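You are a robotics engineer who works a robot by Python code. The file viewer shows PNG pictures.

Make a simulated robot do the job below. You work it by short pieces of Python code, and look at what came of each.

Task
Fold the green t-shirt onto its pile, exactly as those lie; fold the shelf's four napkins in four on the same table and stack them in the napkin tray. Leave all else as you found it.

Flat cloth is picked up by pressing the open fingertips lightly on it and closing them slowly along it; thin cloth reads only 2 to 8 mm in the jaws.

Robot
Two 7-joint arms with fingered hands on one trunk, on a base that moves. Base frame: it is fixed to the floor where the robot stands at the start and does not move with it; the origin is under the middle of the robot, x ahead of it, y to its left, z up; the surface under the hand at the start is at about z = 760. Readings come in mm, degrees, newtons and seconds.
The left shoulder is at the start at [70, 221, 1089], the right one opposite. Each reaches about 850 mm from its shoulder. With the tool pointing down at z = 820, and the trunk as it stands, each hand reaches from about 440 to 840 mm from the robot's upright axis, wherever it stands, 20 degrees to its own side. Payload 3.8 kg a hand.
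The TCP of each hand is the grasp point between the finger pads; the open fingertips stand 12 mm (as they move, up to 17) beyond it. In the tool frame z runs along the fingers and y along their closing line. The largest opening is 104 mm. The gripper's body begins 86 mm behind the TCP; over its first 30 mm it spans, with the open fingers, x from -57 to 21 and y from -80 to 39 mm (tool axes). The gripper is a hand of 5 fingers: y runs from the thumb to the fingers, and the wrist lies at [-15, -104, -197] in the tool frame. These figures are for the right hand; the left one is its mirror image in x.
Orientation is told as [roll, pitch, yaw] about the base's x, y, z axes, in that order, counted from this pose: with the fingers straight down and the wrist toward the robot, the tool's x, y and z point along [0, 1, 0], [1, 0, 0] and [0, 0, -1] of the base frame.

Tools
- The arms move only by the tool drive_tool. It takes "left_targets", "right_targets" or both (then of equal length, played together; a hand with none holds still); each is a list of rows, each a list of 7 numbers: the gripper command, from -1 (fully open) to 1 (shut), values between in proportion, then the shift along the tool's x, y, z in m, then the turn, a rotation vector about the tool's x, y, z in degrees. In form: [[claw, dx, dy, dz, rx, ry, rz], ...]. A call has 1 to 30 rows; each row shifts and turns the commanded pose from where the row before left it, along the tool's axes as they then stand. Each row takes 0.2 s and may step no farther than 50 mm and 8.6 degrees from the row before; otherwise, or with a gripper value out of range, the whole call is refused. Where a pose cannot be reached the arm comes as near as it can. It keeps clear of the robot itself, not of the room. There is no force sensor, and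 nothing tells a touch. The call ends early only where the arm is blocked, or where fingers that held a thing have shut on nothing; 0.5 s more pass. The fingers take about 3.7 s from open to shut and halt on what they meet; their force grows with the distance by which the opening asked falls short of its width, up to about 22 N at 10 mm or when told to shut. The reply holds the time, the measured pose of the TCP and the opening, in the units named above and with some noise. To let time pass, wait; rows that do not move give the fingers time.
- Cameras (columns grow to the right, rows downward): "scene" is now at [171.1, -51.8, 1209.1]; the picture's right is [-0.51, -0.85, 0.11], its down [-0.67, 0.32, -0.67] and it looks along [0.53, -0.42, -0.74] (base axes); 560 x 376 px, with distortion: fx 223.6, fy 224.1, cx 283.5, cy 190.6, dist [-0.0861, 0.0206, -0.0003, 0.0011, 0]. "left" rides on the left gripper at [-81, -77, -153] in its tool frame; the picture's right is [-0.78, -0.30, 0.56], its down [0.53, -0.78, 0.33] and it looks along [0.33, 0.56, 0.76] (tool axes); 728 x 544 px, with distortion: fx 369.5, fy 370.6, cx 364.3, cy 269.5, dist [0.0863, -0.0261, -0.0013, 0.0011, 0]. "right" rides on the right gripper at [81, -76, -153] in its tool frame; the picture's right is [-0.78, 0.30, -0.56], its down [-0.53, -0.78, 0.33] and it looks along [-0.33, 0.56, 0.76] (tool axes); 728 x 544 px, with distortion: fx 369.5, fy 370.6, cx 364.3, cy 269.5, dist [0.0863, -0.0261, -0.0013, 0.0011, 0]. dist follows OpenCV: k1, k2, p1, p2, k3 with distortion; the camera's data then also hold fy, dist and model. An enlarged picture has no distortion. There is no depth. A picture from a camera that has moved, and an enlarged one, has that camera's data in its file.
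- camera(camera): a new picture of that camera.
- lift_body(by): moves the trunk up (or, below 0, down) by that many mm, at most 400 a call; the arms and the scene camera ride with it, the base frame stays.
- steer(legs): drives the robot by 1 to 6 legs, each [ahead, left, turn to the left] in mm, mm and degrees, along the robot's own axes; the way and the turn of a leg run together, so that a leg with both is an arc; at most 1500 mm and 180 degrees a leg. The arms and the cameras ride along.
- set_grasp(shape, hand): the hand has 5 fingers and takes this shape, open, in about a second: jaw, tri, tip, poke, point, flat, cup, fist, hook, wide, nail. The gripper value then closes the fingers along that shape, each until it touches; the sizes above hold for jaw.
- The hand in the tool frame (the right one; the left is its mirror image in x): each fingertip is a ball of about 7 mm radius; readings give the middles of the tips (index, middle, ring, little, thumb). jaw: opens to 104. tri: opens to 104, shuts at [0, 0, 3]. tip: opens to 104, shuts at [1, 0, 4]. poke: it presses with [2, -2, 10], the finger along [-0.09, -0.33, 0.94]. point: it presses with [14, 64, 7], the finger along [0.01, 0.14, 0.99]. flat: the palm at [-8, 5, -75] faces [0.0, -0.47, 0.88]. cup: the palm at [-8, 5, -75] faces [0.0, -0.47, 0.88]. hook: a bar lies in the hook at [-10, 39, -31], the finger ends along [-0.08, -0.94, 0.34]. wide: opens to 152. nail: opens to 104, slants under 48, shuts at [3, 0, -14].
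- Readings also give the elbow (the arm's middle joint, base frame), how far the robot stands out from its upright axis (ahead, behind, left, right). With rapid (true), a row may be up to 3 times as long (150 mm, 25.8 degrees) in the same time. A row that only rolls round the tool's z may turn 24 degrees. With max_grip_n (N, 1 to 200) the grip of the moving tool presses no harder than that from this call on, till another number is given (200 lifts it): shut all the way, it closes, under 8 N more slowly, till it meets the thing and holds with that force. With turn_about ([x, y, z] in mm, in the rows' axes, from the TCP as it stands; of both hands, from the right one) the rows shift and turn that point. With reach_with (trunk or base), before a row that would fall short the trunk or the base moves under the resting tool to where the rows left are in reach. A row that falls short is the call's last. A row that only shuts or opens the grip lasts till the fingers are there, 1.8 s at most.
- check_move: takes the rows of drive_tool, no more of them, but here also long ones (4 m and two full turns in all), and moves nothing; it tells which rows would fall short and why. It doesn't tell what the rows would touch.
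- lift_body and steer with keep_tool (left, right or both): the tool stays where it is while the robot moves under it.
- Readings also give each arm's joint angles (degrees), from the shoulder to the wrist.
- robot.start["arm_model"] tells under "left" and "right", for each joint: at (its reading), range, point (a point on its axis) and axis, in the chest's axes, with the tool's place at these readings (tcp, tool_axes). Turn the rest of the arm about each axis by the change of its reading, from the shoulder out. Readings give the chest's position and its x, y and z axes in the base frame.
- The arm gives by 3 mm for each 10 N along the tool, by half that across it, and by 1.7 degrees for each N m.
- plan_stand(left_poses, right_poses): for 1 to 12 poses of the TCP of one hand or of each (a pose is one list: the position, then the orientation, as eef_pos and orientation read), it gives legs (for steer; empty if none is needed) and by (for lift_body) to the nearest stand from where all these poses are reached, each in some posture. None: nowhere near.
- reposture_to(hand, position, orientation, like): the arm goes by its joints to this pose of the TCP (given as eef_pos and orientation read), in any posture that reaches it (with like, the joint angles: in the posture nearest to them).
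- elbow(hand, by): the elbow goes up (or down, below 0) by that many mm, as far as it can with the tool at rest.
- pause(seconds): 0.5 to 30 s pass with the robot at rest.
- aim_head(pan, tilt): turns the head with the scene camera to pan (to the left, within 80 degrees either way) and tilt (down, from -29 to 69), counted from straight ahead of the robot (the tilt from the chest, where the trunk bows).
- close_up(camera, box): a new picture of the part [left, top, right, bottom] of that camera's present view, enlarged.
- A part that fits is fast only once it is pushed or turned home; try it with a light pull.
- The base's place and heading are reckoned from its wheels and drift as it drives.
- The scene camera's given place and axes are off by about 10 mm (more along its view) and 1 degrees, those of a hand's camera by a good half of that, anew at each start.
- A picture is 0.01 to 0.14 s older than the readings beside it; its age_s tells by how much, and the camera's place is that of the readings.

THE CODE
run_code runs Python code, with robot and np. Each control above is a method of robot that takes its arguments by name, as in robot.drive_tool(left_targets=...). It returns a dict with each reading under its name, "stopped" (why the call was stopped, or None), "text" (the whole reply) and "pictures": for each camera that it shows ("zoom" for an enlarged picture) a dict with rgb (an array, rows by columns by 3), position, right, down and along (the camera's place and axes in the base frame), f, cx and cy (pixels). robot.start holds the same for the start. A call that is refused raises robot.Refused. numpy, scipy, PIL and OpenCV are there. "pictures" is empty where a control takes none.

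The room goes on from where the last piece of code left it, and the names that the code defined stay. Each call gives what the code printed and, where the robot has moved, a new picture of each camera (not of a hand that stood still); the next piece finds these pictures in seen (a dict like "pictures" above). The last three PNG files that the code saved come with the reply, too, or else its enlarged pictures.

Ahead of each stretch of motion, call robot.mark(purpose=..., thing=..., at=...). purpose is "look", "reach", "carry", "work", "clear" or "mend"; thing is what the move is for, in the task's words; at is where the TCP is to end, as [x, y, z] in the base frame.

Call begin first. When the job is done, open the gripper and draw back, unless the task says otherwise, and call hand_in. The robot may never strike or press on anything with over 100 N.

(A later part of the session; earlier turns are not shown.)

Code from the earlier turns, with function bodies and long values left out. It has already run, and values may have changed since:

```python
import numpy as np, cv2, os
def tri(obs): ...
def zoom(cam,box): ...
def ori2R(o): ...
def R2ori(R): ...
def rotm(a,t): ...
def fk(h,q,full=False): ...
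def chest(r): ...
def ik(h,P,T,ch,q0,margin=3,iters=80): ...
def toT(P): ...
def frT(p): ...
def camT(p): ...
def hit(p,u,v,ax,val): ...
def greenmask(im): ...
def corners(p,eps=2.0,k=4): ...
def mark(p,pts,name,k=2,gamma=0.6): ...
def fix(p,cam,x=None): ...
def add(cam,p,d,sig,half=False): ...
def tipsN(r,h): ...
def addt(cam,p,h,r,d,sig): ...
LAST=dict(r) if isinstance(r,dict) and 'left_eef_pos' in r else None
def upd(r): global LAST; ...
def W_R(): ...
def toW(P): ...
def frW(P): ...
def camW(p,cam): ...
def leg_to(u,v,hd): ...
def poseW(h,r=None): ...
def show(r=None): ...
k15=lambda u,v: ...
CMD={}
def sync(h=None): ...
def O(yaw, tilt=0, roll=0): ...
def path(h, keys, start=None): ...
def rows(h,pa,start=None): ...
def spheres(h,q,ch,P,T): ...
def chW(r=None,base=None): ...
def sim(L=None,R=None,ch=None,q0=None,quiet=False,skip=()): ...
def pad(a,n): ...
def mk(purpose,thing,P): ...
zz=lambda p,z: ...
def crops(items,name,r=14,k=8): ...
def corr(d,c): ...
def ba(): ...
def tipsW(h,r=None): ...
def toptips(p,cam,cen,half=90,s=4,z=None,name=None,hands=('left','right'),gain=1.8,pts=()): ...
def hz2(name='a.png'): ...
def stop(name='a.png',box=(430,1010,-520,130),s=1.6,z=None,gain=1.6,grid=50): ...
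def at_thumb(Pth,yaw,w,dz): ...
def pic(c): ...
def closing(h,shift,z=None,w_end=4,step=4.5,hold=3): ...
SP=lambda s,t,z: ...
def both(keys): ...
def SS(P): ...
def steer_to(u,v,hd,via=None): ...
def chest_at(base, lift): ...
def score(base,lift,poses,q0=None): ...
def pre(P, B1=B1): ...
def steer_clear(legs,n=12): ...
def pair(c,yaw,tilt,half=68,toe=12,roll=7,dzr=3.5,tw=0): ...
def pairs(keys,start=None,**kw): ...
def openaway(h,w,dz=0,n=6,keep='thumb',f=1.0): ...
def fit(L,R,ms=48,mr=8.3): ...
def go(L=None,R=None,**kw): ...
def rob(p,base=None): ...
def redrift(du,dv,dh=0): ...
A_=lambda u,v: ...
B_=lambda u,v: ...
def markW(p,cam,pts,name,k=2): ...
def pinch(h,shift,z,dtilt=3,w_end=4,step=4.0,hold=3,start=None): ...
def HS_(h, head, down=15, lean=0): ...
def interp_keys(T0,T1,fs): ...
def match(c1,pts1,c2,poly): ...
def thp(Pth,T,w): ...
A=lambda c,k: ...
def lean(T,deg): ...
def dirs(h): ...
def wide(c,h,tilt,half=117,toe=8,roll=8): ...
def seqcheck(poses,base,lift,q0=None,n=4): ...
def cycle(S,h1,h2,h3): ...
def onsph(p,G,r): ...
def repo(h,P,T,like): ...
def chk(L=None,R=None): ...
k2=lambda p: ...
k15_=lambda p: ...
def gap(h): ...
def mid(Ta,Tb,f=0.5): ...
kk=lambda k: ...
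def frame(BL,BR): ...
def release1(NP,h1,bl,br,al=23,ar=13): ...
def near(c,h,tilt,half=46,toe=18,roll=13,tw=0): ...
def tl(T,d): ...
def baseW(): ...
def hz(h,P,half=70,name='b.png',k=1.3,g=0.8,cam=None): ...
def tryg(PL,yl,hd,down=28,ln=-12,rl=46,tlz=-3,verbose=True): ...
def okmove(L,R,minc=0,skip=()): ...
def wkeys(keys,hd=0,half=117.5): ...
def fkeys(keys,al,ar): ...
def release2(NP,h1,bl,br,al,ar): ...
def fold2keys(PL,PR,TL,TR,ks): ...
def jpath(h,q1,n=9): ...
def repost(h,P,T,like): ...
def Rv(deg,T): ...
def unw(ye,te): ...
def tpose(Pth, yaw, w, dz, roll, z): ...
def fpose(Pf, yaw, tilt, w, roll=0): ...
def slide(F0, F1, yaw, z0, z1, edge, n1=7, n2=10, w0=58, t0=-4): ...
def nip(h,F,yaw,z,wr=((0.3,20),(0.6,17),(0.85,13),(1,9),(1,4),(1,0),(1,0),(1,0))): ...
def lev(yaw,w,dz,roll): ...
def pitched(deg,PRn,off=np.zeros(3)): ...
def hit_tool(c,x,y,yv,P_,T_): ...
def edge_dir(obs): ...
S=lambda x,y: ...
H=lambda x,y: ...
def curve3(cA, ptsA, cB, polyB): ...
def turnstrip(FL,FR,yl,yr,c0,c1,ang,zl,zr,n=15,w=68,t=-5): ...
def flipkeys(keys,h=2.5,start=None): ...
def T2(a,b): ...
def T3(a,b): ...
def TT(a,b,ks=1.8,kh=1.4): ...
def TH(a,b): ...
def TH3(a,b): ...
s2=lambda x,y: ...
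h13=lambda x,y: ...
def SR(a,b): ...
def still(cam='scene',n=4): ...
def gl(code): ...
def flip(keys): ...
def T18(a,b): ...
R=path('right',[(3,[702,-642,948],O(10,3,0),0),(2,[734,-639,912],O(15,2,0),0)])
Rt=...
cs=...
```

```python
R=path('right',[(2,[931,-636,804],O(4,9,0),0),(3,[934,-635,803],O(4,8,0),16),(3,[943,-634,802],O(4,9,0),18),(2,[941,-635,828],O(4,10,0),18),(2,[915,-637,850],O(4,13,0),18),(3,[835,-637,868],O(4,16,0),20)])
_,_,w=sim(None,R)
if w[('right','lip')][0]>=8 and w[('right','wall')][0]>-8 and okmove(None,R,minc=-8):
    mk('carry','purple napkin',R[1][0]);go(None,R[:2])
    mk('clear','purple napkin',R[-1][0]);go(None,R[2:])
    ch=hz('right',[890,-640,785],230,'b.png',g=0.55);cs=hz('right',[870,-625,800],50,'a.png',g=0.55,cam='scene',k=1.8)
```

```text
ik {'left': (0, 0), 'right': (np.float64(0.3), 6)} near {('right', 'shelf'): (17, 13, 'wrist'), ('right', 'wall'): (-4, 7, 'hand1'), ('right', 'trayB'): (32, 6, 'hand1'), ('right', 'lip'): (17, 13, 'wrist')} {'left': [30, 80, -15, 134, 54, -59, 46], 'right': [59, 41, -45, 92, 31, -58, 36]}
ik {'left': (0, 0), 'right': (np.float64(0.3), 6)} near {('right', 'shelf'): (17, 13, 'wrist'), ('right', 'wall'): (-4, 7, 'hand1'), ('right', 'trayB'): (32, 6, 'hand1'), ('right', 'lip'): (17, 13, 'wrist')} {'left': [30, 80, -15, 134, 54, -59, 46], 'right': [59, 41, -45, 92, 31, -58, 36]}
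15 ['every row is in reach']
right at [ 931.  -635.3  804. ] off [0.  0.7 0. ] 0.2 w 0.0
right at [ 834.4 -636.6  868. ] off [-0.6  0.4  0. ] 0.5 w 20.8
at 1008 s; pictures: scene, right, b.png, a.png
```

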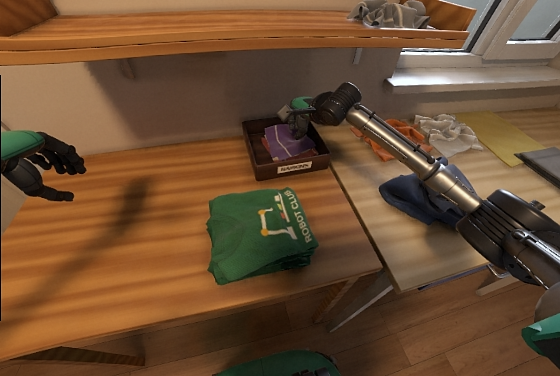

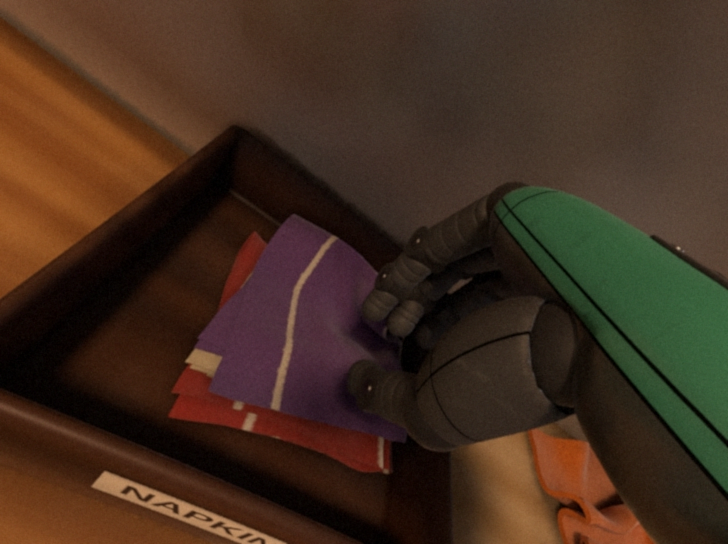

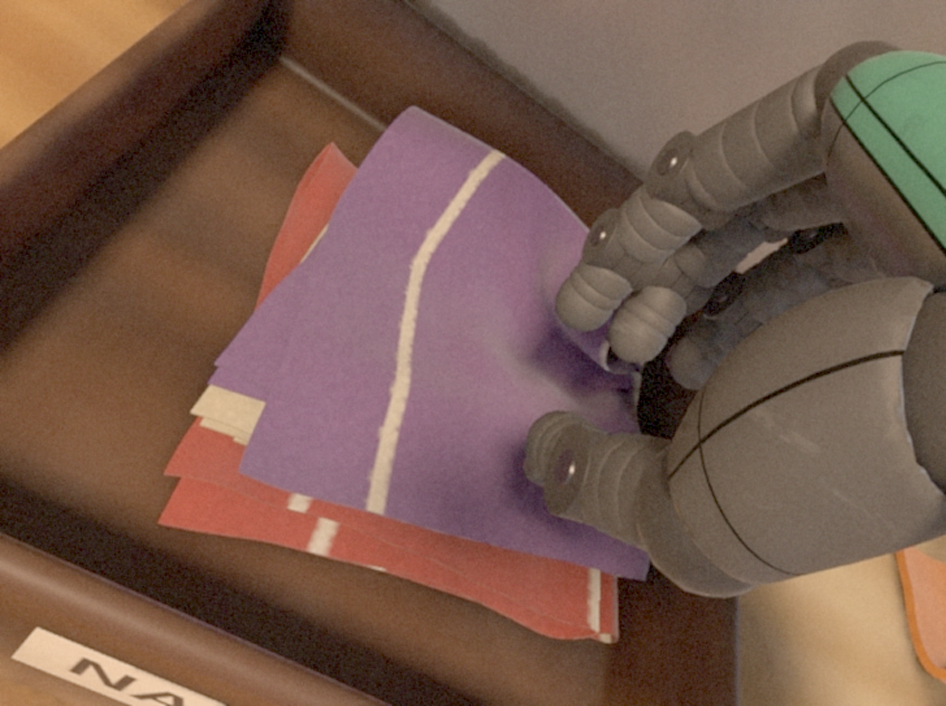

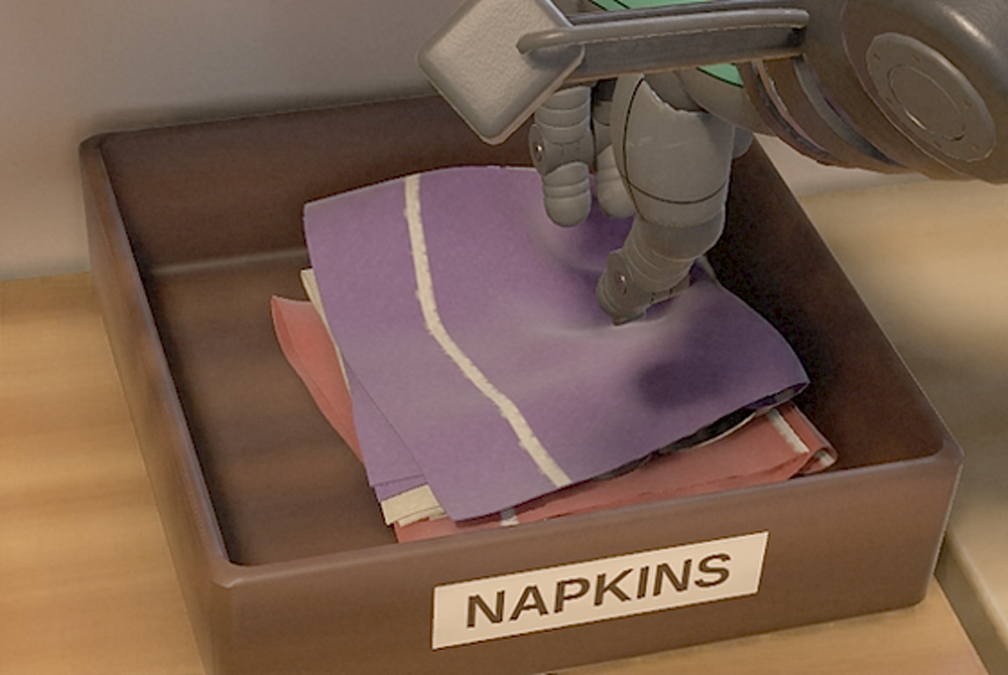

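```python
R=path('right',[(2,[775,-665,885],O(4,17,0),24)])
if okmove(None,R,minc=8):
    go(None,R)
    ch=hz('right',[900,-660,785],150,'b.png',g=0.55);cs=hz('right',[880,-635,800],45,'a.png',g=0.55,cam='scene',k=1.8)
```

```text
ik {'left': (0, 0), 'right': (np.float64(0.0), 1)} near {} {'left': [30, 80, -15, 134, 54, -59, 46], 'right': [51, 54, -40, 109, 33, -59, 41]}
2 ['every row is in reach']
right at [ 774.4 -664.5  885.2] off [-0.6  0.5  0.2] 0.3 w 24.4
at 1009 s; pictures: scene, right, b.png, a.png
```

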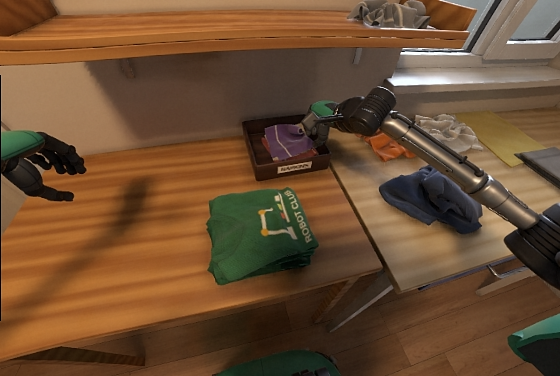

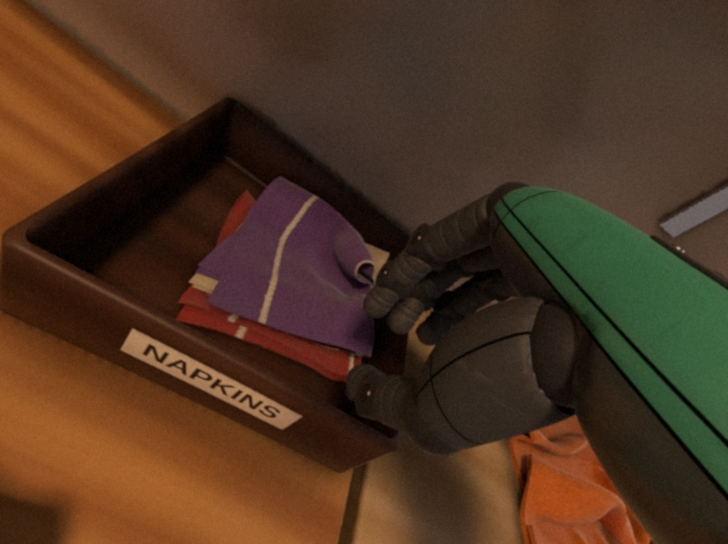

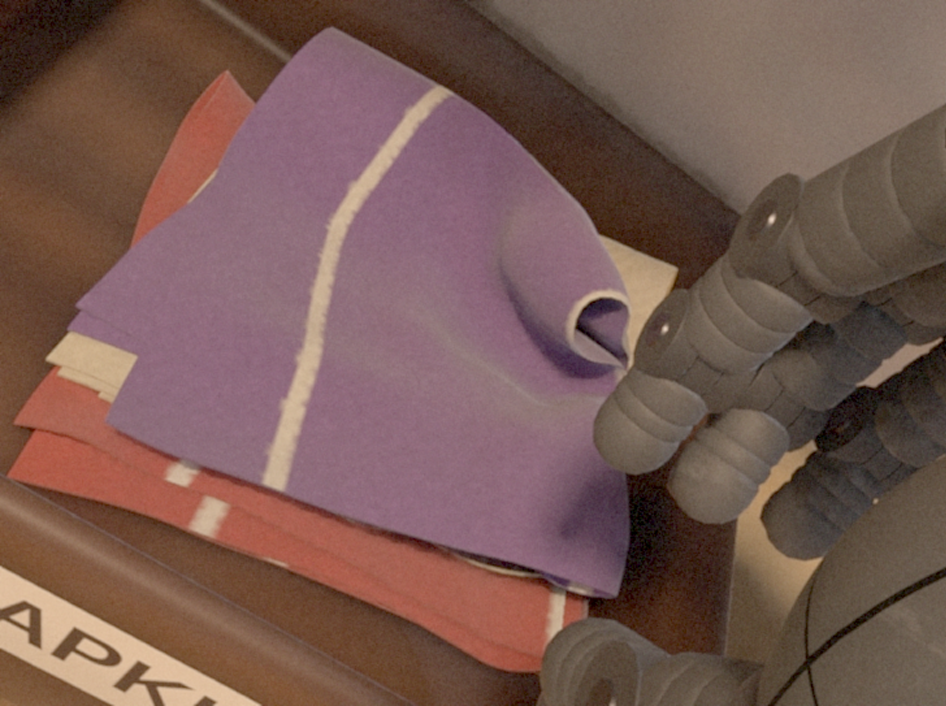

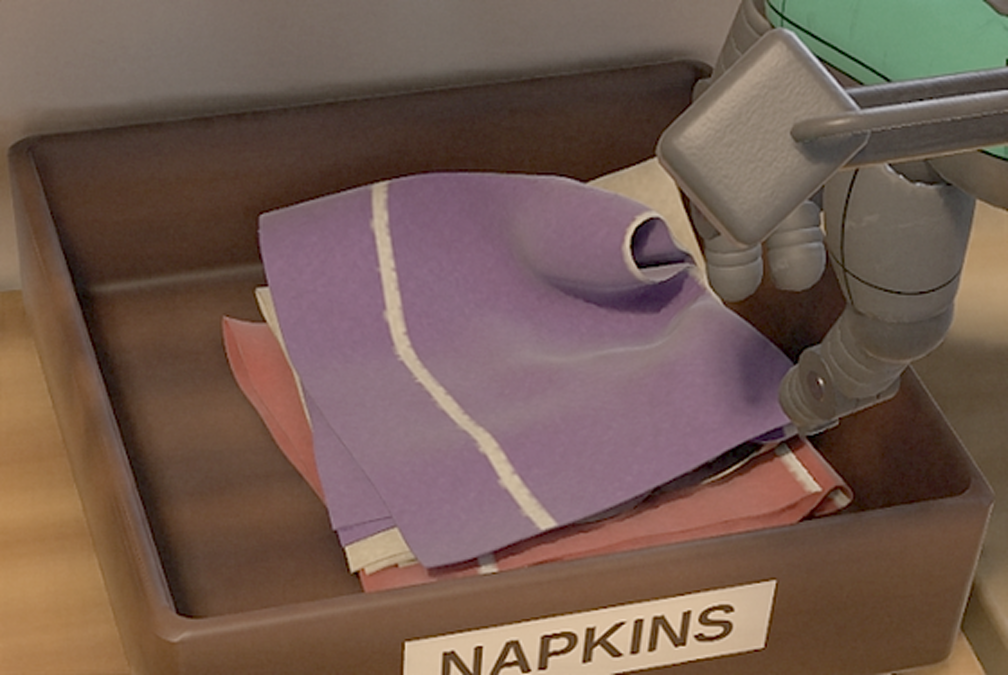

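```python
for n_,a,b in [('roll top',(652,214),(606,293)),('roll front',(627,250),(570,325)),('roll low',(643,279),(592,360)),('crease end',(692,263),(627,365)),('BL',(259,214),(331,28)),('stripe back',(380,183),(442,89)),('stripe front',(547,526),(275,488)),('FL',(428,568),(107,425)),('FL3',(333,529),(76,305)),('tray BLin',(28,152),(0,0)),('beigeFL',(351,570),(46,358))]:
    if n_!='tray BLin': print(n_,T18(a,b))
cR=camW(pic('right'),'right');print(hit(cR,25,237,2,814),hit(cR,231,103,2,814),tri([(cR,25,237),(cs,178/1.8,615/1.8)]),tri([(cR,231,103),(cs,28/1.8,152/1.8)]))
print('beige BR',hit(ch,*h13(677,270),2,790),hit(ch,*h13(677,270),2,780))
```

```text
roll top (array([ 819.4, -647.2,  885.3]), [1.7, 1.7])
roll front (array([ 895.4, -671.9,  817.9]), [0.1, 0.1])
roll low (array([1037.8, -736.3,  699.7]), [1.5, 1.5])
crease end (array([1048.3, -756. ,  698.5]), [1.6, 1.6])
BL (array([ 960.5, -577.1,  801.2]), [1.9, 1.9])
stripe back (array([ 948.7, -611.7,  815.4]), [1.9, 1.9])
stripe front (array([ 835.3, -633. ,  772.4]), [1.0, 1.0])
FL (array([ 822.1, -594.2,  776. ]), [1.7, 1.7])
FL3 (array([ 846.3, -572.9,  774. ]), [2.1, 2.1])
beigeFL (array([ 833.2, -575. ,  769.5]), [1.9, 1.9])
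[ 776. -513.  814.] [ 990. -507.  814.] (array([ 770.8, -517. ,  820.1]), [1.6, 1.6]) (array([ 973.4, -511.3,  821.7]), [1.7, 1.7])
beige BR [ 992. -716.  790.] [1008. -722.  780.]
at 1009 s; pictures: none, as the robot has not moved
```

```python
for n_,p,zs in [('top',(606,293),(825,815)),('front',(570,325),(815,805)),('low',(592,360),(805,795)),('crease',(627,365),(795,785)),('arc',(540,165),(822,812)),('base',(505,270),(795,785)),('FR',(615,597),(790,780))]:
    print(n_,[hit(ch,*h13(*p),2,z).round().tolist() for z in zs])
TS=O(5,10,-18)
R=path('right',[(2,[835,-668,850],O(5,13,-10),12),(2,[876,-672,811],TS,0),(3,[912,-688,807],TS,0),(3,[944,-698,803],O(5,13,-18),0),(2,[940,-696,832],O(5,13,-16),0),(2,[905,-685,852],O(4,14,-10),6),(3,[810,-672,878],O(4,16,0),20)])
print(okmove(None,R,minc=-5))
tips=np.array([[6,7,4],[-11,7,4],[-27,8,0],[-42,10,-12],[0,-8,3]],float)
for i in (3,6,9): print((R[i][0]+tips@R[i][1].T).round().tolist())
```

```text
top [[907.0, -676.0, 825.0], [921.0, -681.0, 815.0]]
front [[899.0, -673.0, 815.0], [912.0, -677.0, 805.0]]
low [[905.0, -687.0, 805.0], [917.0, -692.0, 795.0]]
crease [[925.0, -704.0, 795.0], [938.0, -709.0, 785.0]]
arc [[942.0, -646.0, 822.0], [957.0, -649.0, 812.0]]
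base [[928.0, -657.0, 795.0], [941.0, -660.0, 785.0]]
FR [[850.0, -719.0, 790.0], [859.0, -725.0, 780.0]]
ik {'left': (0, 0), 'right': (np.float64(0.3), 9)} near {('right', 'shelf'): (15, 14, 'wrist'), ('right', 'wall'): (2, 9, 'hand1'), ('right', 'trayR'): (29, 9, 'hand4'), ('right', 'trayB'): (33, 9, 'hand0'), ('right', 'lip'): (15, 14, 'wrist')} {'left': [30, 80, -15, 134, 54, -59, 46], 'right': [54, 48, -41, 99, 35, -58, 34]}
17 ['every row is in reach']
True
[[883.0, -667.0, 807.0], [884.0, -683.0, 812.0], [885.0, -697.0, 821.0], [885.0, -708.0, 837.0], [869.0, -674.0, 807.0]]
[[919.0, -683.0, 803.0], [920.0, -699.0, 808.0], [921.0, -713.0, 817.0], [921.0, -724.0, 833.0], [905.0, -690.0, 803.0]]
[[952.0, -693.0, 799.0], [952.0, -709.0, 804.0], [952.0, -723.0, 813.0], [951.0, -734.0, 829.0], [937.0, -700.0, 798.0]]
at 1009 s; pictures: scene
```

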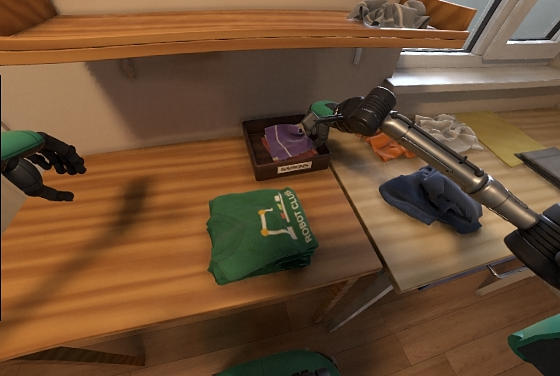

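```python
R=path('right',[(2,[835,-662,850],O(5,13,-10),12),(2,[876,-665,812],TS,0),(3,[912,-680,808],TS,0),(3,[945,-692,803],O(5,13,-18),0),(2,[941,-690,832],O(5,13,-16),0),(2,[905,-682,850],O(4,14,-10),6),(4,[770,-672,886],O(4,17,0),24)])
if okmove(None,R,minc=-2):
    mk('mend','purple napkin',R[9][0]);go(None,R[:10])
    mk('clear','purple napkin',R[-1][0]);go(None,R[10:])
    ch=hz('right',[900,-660,785],150,'b.png',g=0.55);cs=hz('right',[880,-635,800],45,'a.png',g=0.55,cam='scene',k=1.8)
```

```text
ik {'left': (0, 0), 'right': (np.float64(0.3), 9)} near {('right', 'shelf'): (17, 14, 'wrist'), ('right', 'wall'): (1, 9, 'hand1'), ('right', 'trayR'): (34, 9, 'hand4'), ('right', 'trayB'): (33, 9, 'hand0'), ('right', 'lip'): (17, 14, 'wrist')} {'left': [30, 80, -15, 134, 54, -59, 46], 'right': [49, 55, -38, 110, 34, -59, 40]}
18 ['every row is in reach']
right at [ 943.9 -689.4  805.9] off [-1.1  2.6  2.9] 0.3 w 0.0
right at [ 769.4 -671.4  886.4] off [-0.6  0.6  0.4] 0.4 w 23.2
at 1013 s; pictures: scene, right, b.png, a.png
```

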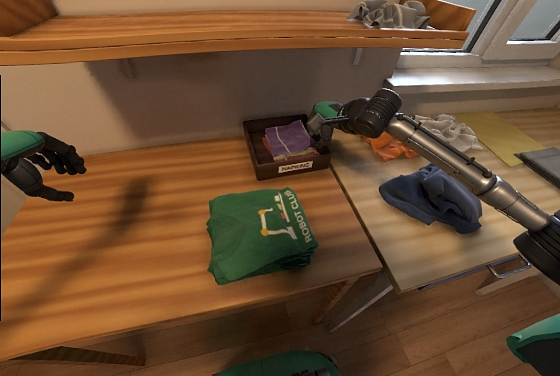

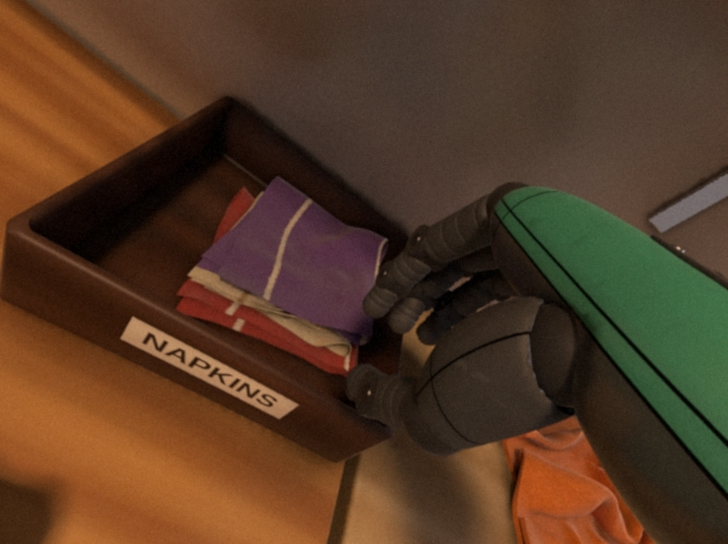

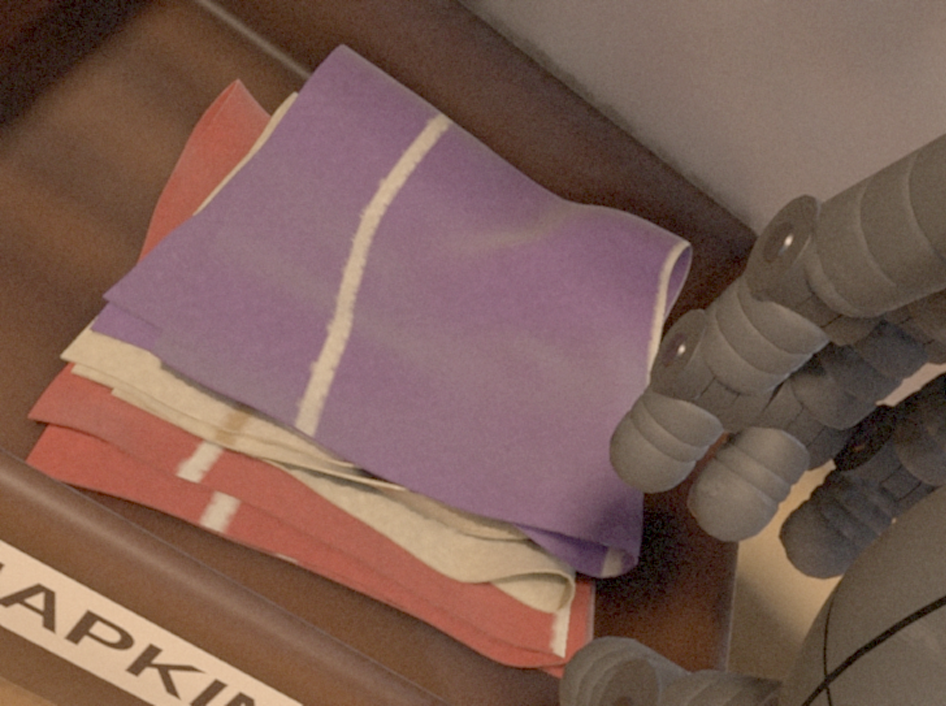

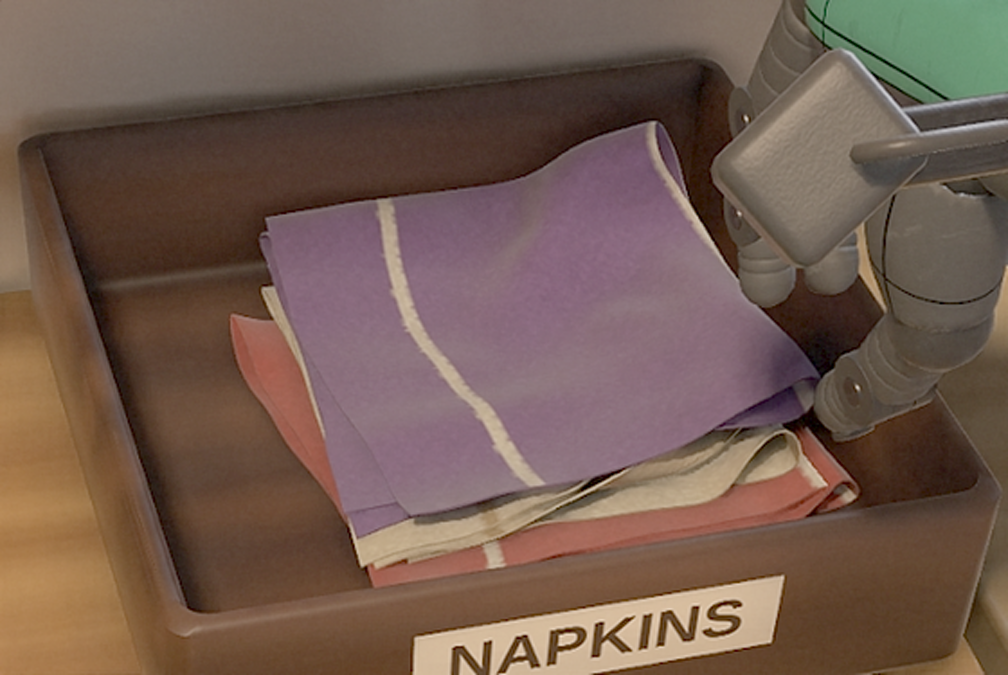

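```python
cR=camW(pic('right'),'right');print('tray',hit(cR,30,226,2,814),hit(cR,227,102,2,814),hit(ch,*h13(755,240),2,814))
print('corner',[hit(ch,*h13(683,243),0,u).round().tolist() for u in (970,980,990)])
for n_,a,b in [('BL',(267,216),(343,45)),('stripe back',(385,200),(441,116)),('stripe front',(536,486),(306,432)),('stripe mid',(408,320),(370,220)),('FL3',(344,511),(105,296)),('beigeFL',(359,564),(61,356)),('redFL',(372,586),(28,418)),('redBL',(232,316),(238,80))]: print(n_,T18(a,b))
```

```text
tray [ 778. -517.  814.] [ 988. -510.  814.] [1004. -730.  814.]
corner [[970.0, -701.0, 815.0], [980.0, -705.0, 809.0], [990.0, -708.0, 803.0]]
BL (array([ 968.1, -581.2,  795.2]), [1.9, 1.9])
stripe back (array([ 960.3, -616.4,  801.5]), [1.8, 1.8])
stripe front (array([ 850.7, -633.7,  775.2]), [1.6, 1.6])
stripe mid (array([ 936.1, -618.2,  773.3]), [0.9, 0.9])
FL3 (array([ 850.1, -577.2,  776.6]), [1.8, 1.8])
beigeFL (array([ 834.5, -578. ,  769.8]), [1.5, 1.5])
redFL (array([ 816.2, -579.7,  774.2]), [1.8, 1.8])
redBL (array([ 943.3, -564.5,  779. ]), [2.4, 2.4])
at 1013 s; pictures: none, as the robot has not moved
```

```python
R=path('right',[(4,[655,-760,962],O(-2,12,0),36)])
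if okmove(None,R,minc=8):
    mk('reach','gray napkin',[655,-760,1182]);go(None,R)
    mx=[max(p[0]+r for p,r,n_ in spheres(h,LAST[h+'_joint angles'],chW(),*poseW(h))) for h in CMD];print(mx)
    if max(mx)<725:
        upd(robot.lift_body(by=220));sync();upd(robot.aim_head(pan=-22,tilt=30))
        cs=hz('right',[860,-860,1140],40,'a.png',g=0.6,cam='scene',k=1.8);ch=hz('right',[860,-860,1140],130,'b.png',g=0.55,k=1.3)
```

```text
ik {'left': (0, 0), 'right': (np.float64(0.2), 3)} near {} {'left': [30, 80, -15, 134, 54, -59, 46], 'right': [40, 96, -27, 129, 60, -53, 51]}
4 ['every row is in reach']
right at [ 654.1 -759.6  962.6] off [-0.9  0.4  0.6] 0.3 w 35.8
[np.float64(710.1752578458259), np.float64(707.7049551153049)]
at 1020 s; pictures: scene, right, left, a.png, b.png
```

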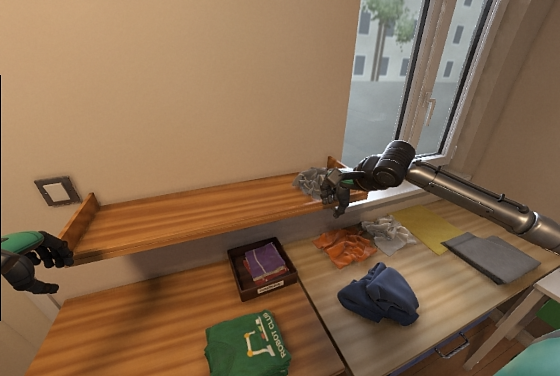

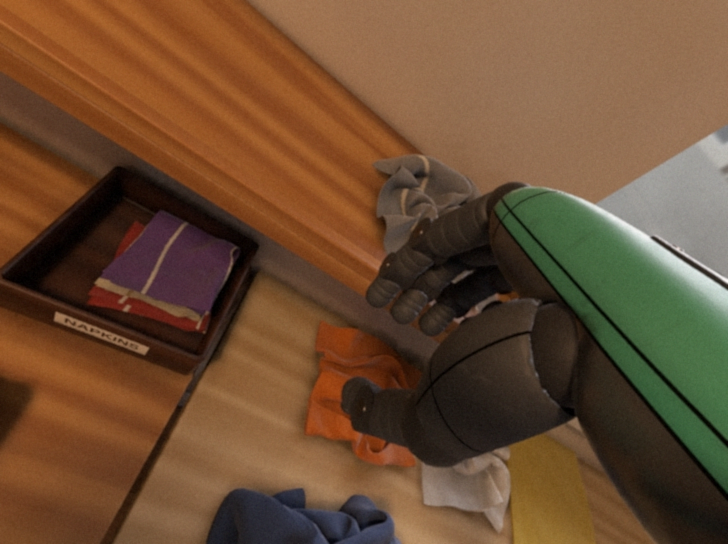

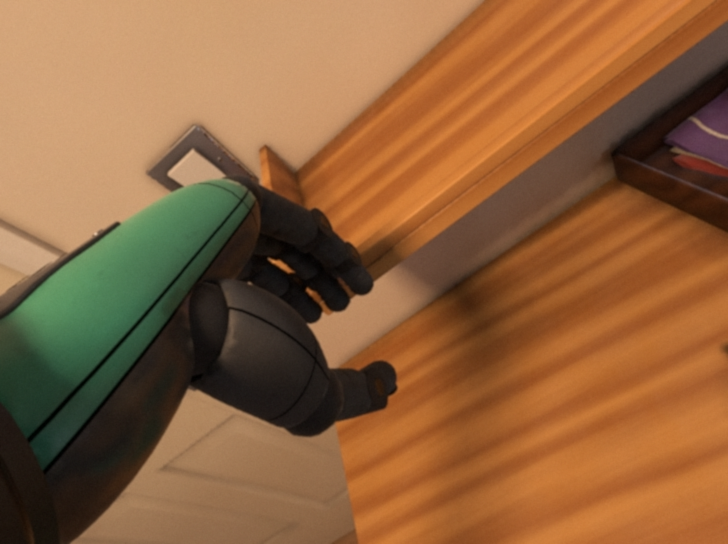

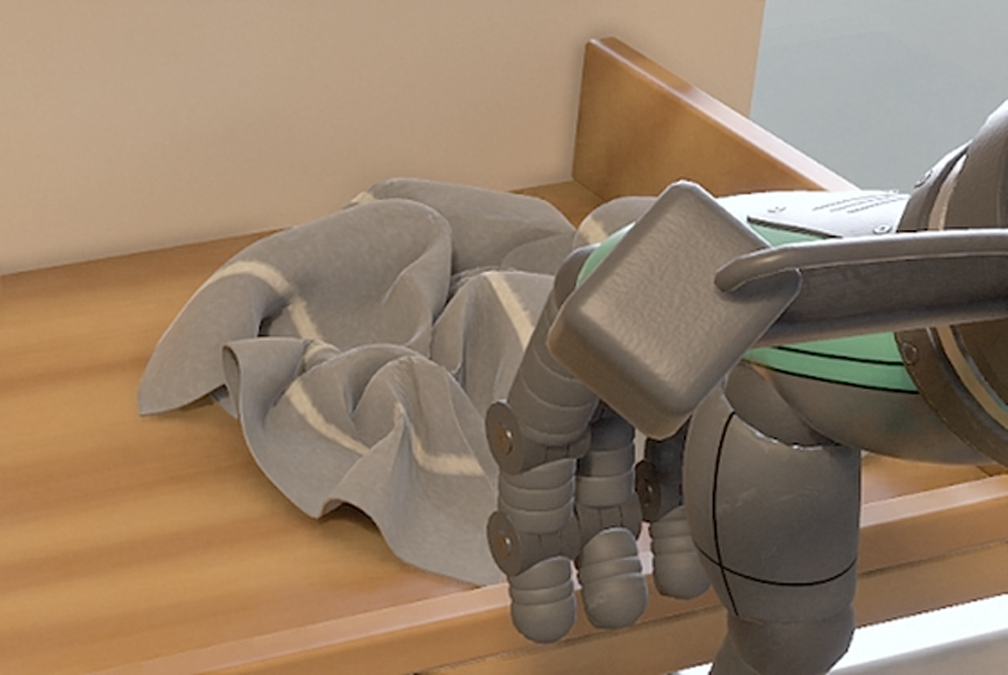

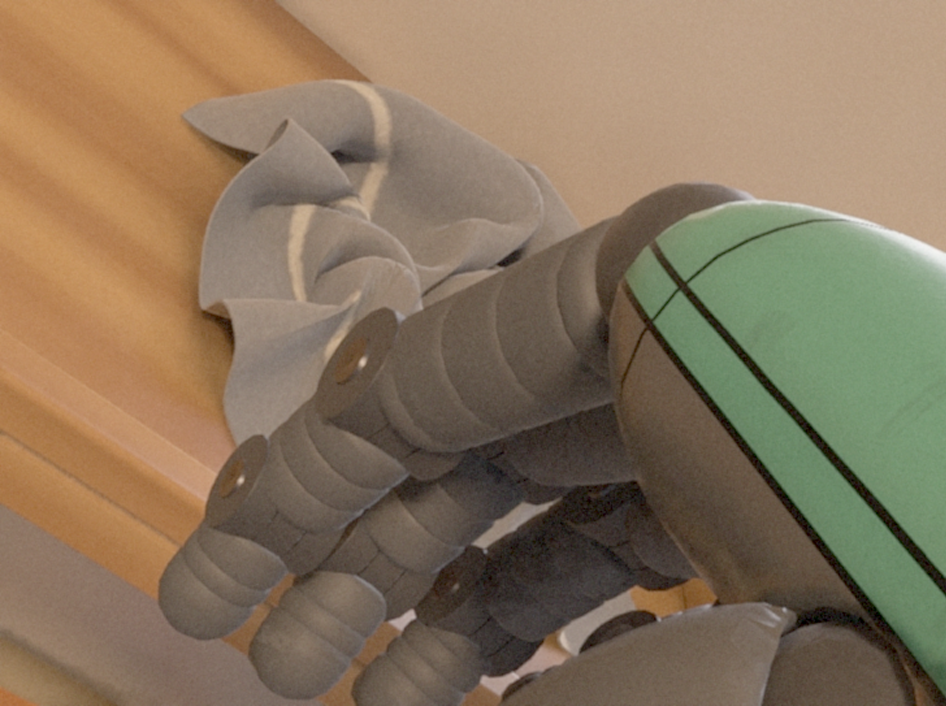

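```python
chA=ch;csA=cs
for n_,a,b in [('corner',(138,415),(182,115)),('loop',(226,346),(288,120)),('small fold',(318,518),(203,308))]: print(n_,T18(a,b),hit(ch,*h13(*b),2,1150 if n_=='loop' else 1124))
TG=O(-25,4,0)
R=path('right',[(3,[720,-775,1225],O(-10,9,0),36),(4,[822,-792,1232],TG,36)])
if okmove(None,R,minc=10):
    go(None,R)
    ch=hz('right',[860,-830,1140],150,'b.png',g=0.55,k=1.3);cs=hz('right',[860,-850,1140],40,'a.png',g=0.6,cam='scene',k=1.8)
```

```text
corner (array([ 890.4, -759.2, 1122.9]), [1.7, 1.7]) [ 892. -760. 1124.]
loop (array([ 866.1, -774.1, 1153.4]), [1.5, 1.5]) [ 876. -778. 1150.]
small fold (array([ 815.8, -776.9, 1126.2]), [1.8, 1.8]) [ 822. -779. 1124.]
ik {'left': (0, 0), 'right': (np.float64(0.1), 0)} near {} {'left': [28, 63, -20, 123, 49, -66, 35], 'right': [73, 35, -39, 63, 32, -83, 34]}
7 ['every row is in reach']
right at [ 822.7 -792.  1232.7] off [0.7 0.  0.7] 0.3 w 36.0
at 1022 s; pictures: scene, right, b.png, a.png
```

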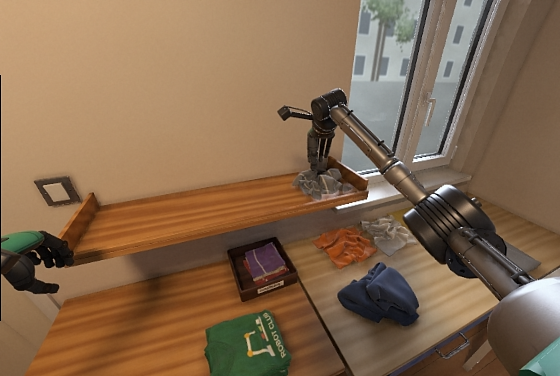

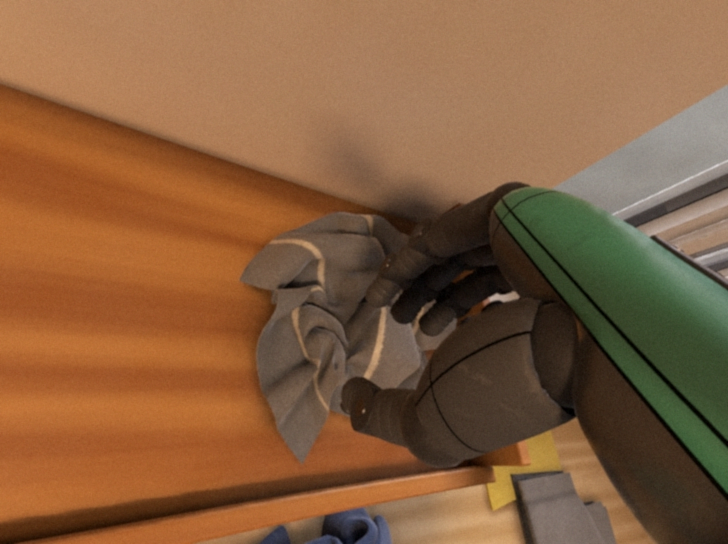

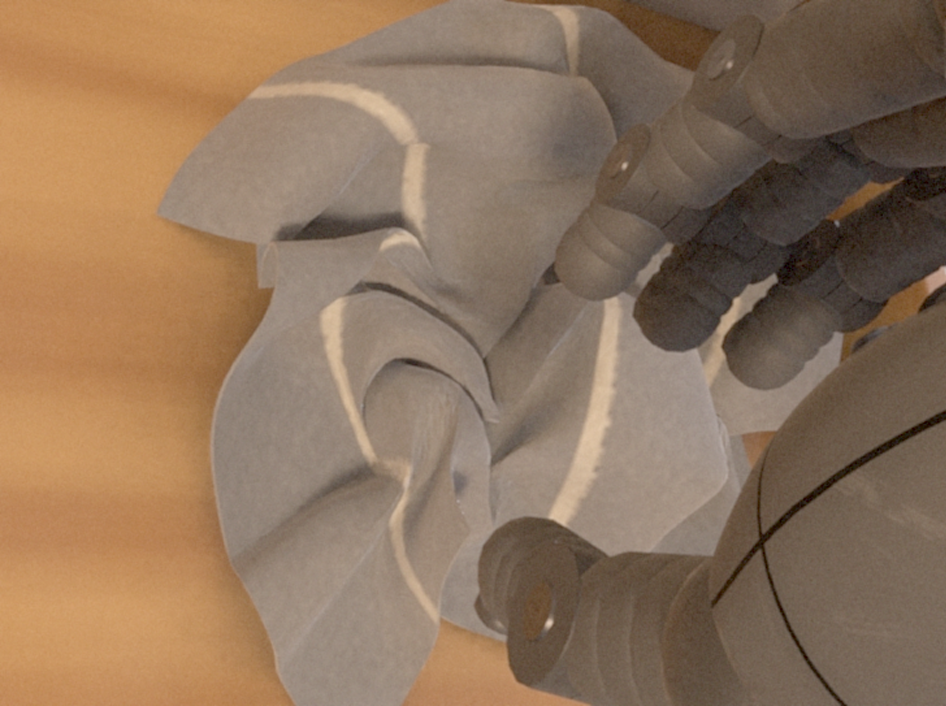

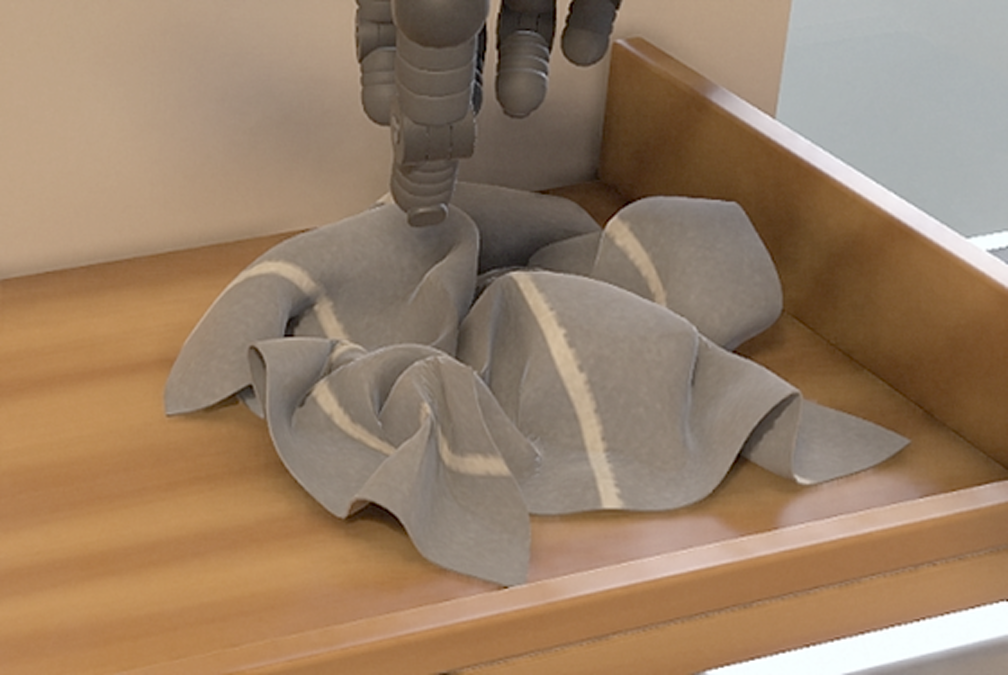

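```python
def T3v(a,b,c=None):
    o=[(cs,a[0]/1.8,a[1]/1.8),(ch,*h13(*b))]+([(chA,*h13(*c))] if c else []);return tri(o)
print('corner',T3v((165,415),(158,212),(182,115)))
print('loop top',T3v((253,346),(272,243),(288,120)))
print('crest stripe',T3v((335,343),(398,235),(350,198)))
print('front stripe top',T3v((322,381),(338,303),(305,207)))
print('back flap stripe',T3v((322,301),(417,145),(383,163)),T3v((240,278),(252,96)))
print('front corner',tri([(cs,525/1.8,586/1.8),(camW(pic('right'),'right'),302,463)]))
print('left edge',curve3(cs,np.array([(268,375),(268,420),(285,465),(310,495)])/1.8,ch,np.array([(272,243),(273,290),(250,340),(220,390),(212,450),(222,530),(240,575)])/1.3))
```

```text
corner (array([ 893.8, -760.4, 1121. ]), [1.8, 0.2, 1.7])
loop top (array([ 878.6, -778.5, 1146.8]), [2.3, 1.3, 1.8])
crest stripe (array([ 890.6, -812.5, 1135.2]), [1.3, 1.4, 1.4])
front stripe top (array([ 871.6, -797.8, 1134.7]), [1.3, 0.4, 1.3])
back flap stripe (array([ 915.3, -820.1, 1136.7]), [2.1, 0.5, 1.9]) (array([ 907.9, -779.6, 1151.6]), [9.5, 9.5])
front corner (array([ 773.1, -807.1, 1120.8]), [0.3, 0.3])
left edge [([829.0, -760.0, 1164.0], 0.1), ([886.0, -790.0, 1115.0], 0.0), ([888.0, -797.0, 1098.0], 0.0), ([831.0, -775.0, 1124.0], 0.1)]
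at 1022 s; pictures: none, as the robot has not moved
```

```python
print('mid stripe',curve3(cs,np.array([(520,275),(545,320),(575,380),(597,450),(610,505)])/1.8,ch,np.array([(612,270),(612,300),(604,370),(592,440),(575,500),(560,530)])/1.3))
print('ridge',curve3(cs,np.array([(600,282),(660,308),(697,330)])/1.8,ch,np.array([(620,290),(690,340),(712,400),(727,470),(690,520),(650,552)])/1.3))
print('clump',T3v((425,360),(410,365)),T3v((430,412),(402,478)),T3v((505,468),(437,620)))
print('right edge of back flap',curve3(cs,np.array([(478,240),(470,300)])/1.8,ch,np.array([(580,78),(610,120),(617,170),(580,225),(550,275),(490,350)])/1.3))
```

```text
mid stripe [([884.0, -868.0, 1149.0], 0.0), ([836.0, -847.0, 1160.0], 0.0), ([829.0, -854.0, 1144.0], 0.0), ([824.0, -861.0, 1124.0], 1.0), ([827.0, -872.0, 1104.0], 3.5)]
ridge [([869.0, -886.0, 1150.0], 0.0), ([856.0, -898.0, 1145.0], 0.0), ([841.0, -900.0, 1145.0], 0.0)]
clump (array([ 855.2, -816.9, 1142.5]), [4.7, 4.7]) (array([ 830.9, -809.6, 1141.6]), [0.5, 0.5]) (array([ 802.3, -817.4, 1138.3]), [0.5, 0.5])
right edge of back flap [([938.0, -887.0, 1133.0], 0.0), ([882.0, -851.0, 1145.0], 0.1)]
at 1022 s; pictures: none, as the robot has not moved
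```

```python
TG=O(-12,1,0)
R=path('right',[(3,[845,-845,1205],O(-18,2,0),48),(3,[853,-864,1168],TG,58),(2,[853,-864,1139],TG,58)])
R+=path('right',[(10,[850,-863,1138.5],TG,4),(1,None,None,0),(2,None,None,0)],start=R[-1])
R2=path('right',[(3,[846,-860,1190],O(-10,6,0),0)],start=R[-1])
if okmove(None,R+R2,minc=-3):
    mk('reach','gray napkin',R[-1][0]);go(None,R+R2,max_grip_n=18);print(gap('right'),LAST['right_fingertips'])
    cs=hz('right',poseW('right')[0]-[0,0,30],40,'a.png',g=0.6,cam='scene',k=1.8);ch=hz('right',poseW('right')[0],170,'b.png',g=0.55,k=1.3)
```

```text
ik {'left': (0, 0), 'right': (np.float64(0.3), 14)} near {} {'left': [28, 63, -20, 123, 49, -67, 35], 'right': [73, 36, -34, 46, 42, -66, 5]}
24 ['every row is in reach']
right at [ 845.9 -860.9 1190.5] off [-0.1 -0.9  0.5] 0.1 w 6.8
[14.  16.5] [[5.2, 13.0, 4.2], [-11.2, 10.3, 3.4], [-28.2, 5.8, 0.7], [-43.7, 8.7, -12.5], [1.4, 0.7, -1.2]]
at 1028 s; pictures: scene, right, a.png, b.png
```

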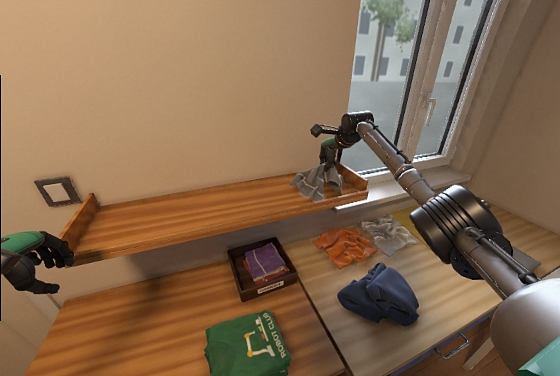

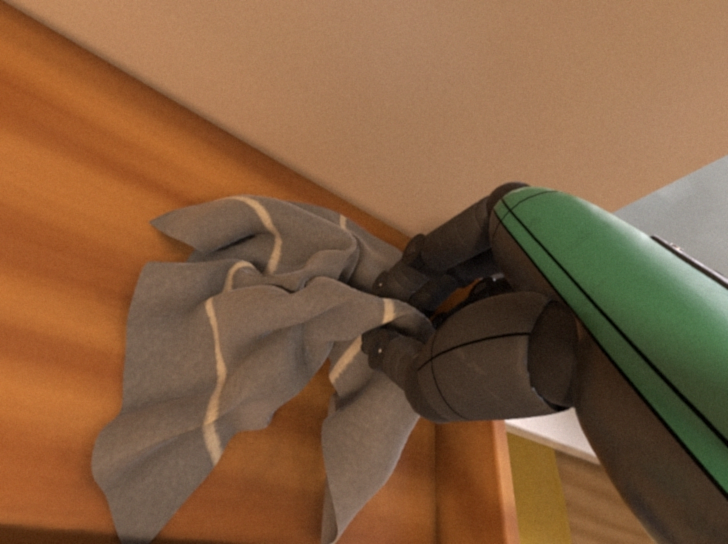

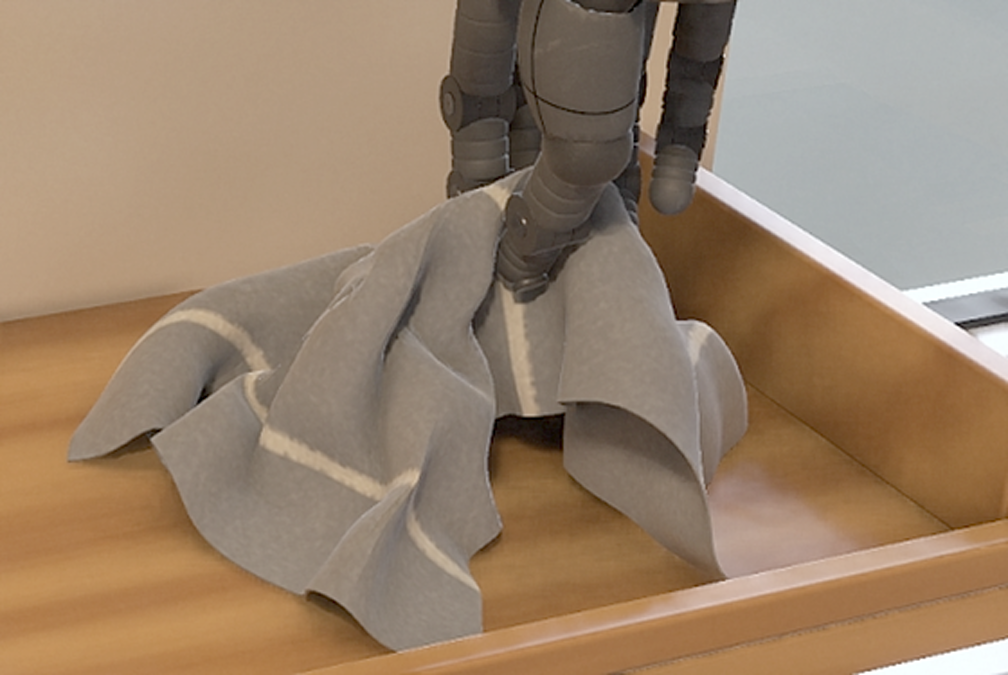

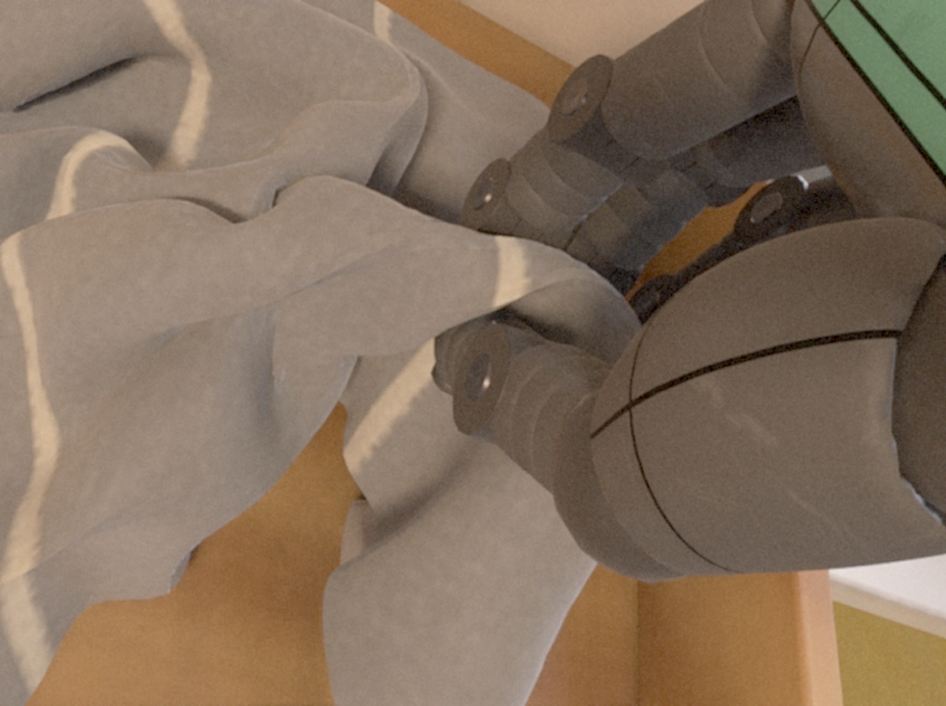

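```python
R=path('right',[(3,[835,-835,1290],O(-6,12,1),0),(3,[815,-760,1375],O(0,18,2),0),(6,[755,-530,1392],O(10,22,4),0)])
L=path('left',[(12,[680,-235,1235],HS_('left',-38,28,0),18)])
if okmove(L,R,minc=10):
    mk('carry','gray napkin',[590,-245,1172]);go(L,R);print(gap('right'))
    steer_clear([(-10,-144,0)])
    steer_to(-10,-144,0)
    upd(robot.lift_body(by=-220));sync();CMD['right'][2]=0
    upd(robot.aim_head(pan=-3,tilt=36))
    print(poseW('right')[0],poseW('left')[0],gap('right'));still()
    cs=hz('right',poseW('right')[0]-[0,0,130],100,'a.png',g=0.7,cam='scene',k=2);ch=hz('right',poseW('right')[0]-[0,0,130],230,'b.png',g=0.6)
```

```text
ik {'left': (np.float64(0.0), 11), 'right': (np.float64(0.0), 11)} near {} {'left': [17, 33, -12, 132, 8, -76, 105], 'right': [77, 26, -37, 92, 41, -85, 31]}
12 ['every row is in reach']
left at [ 680.7 -234.1 1236.2] off [0.7 0.9 1.2] 0.3 w 16.6
right at [ 756.1 -529.9 1392.6] off [1.1 0.1 0.6] 0.3 w 6.8
[14.  16.5]
{}
base [ -12.2 -150.3   -0.7] {'left': [3.1, 3.5, 1.6], 'right': [3.1, 2.9, 1.2]}
[ 592.26289982 -254.55407389 1172.6       ] [ 519.0119452    42.37882703 1016.6       ] [14.  16.5]
28 0 0 0
at 1040 s; pictures: scene, right, left, a.png, b.png
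```

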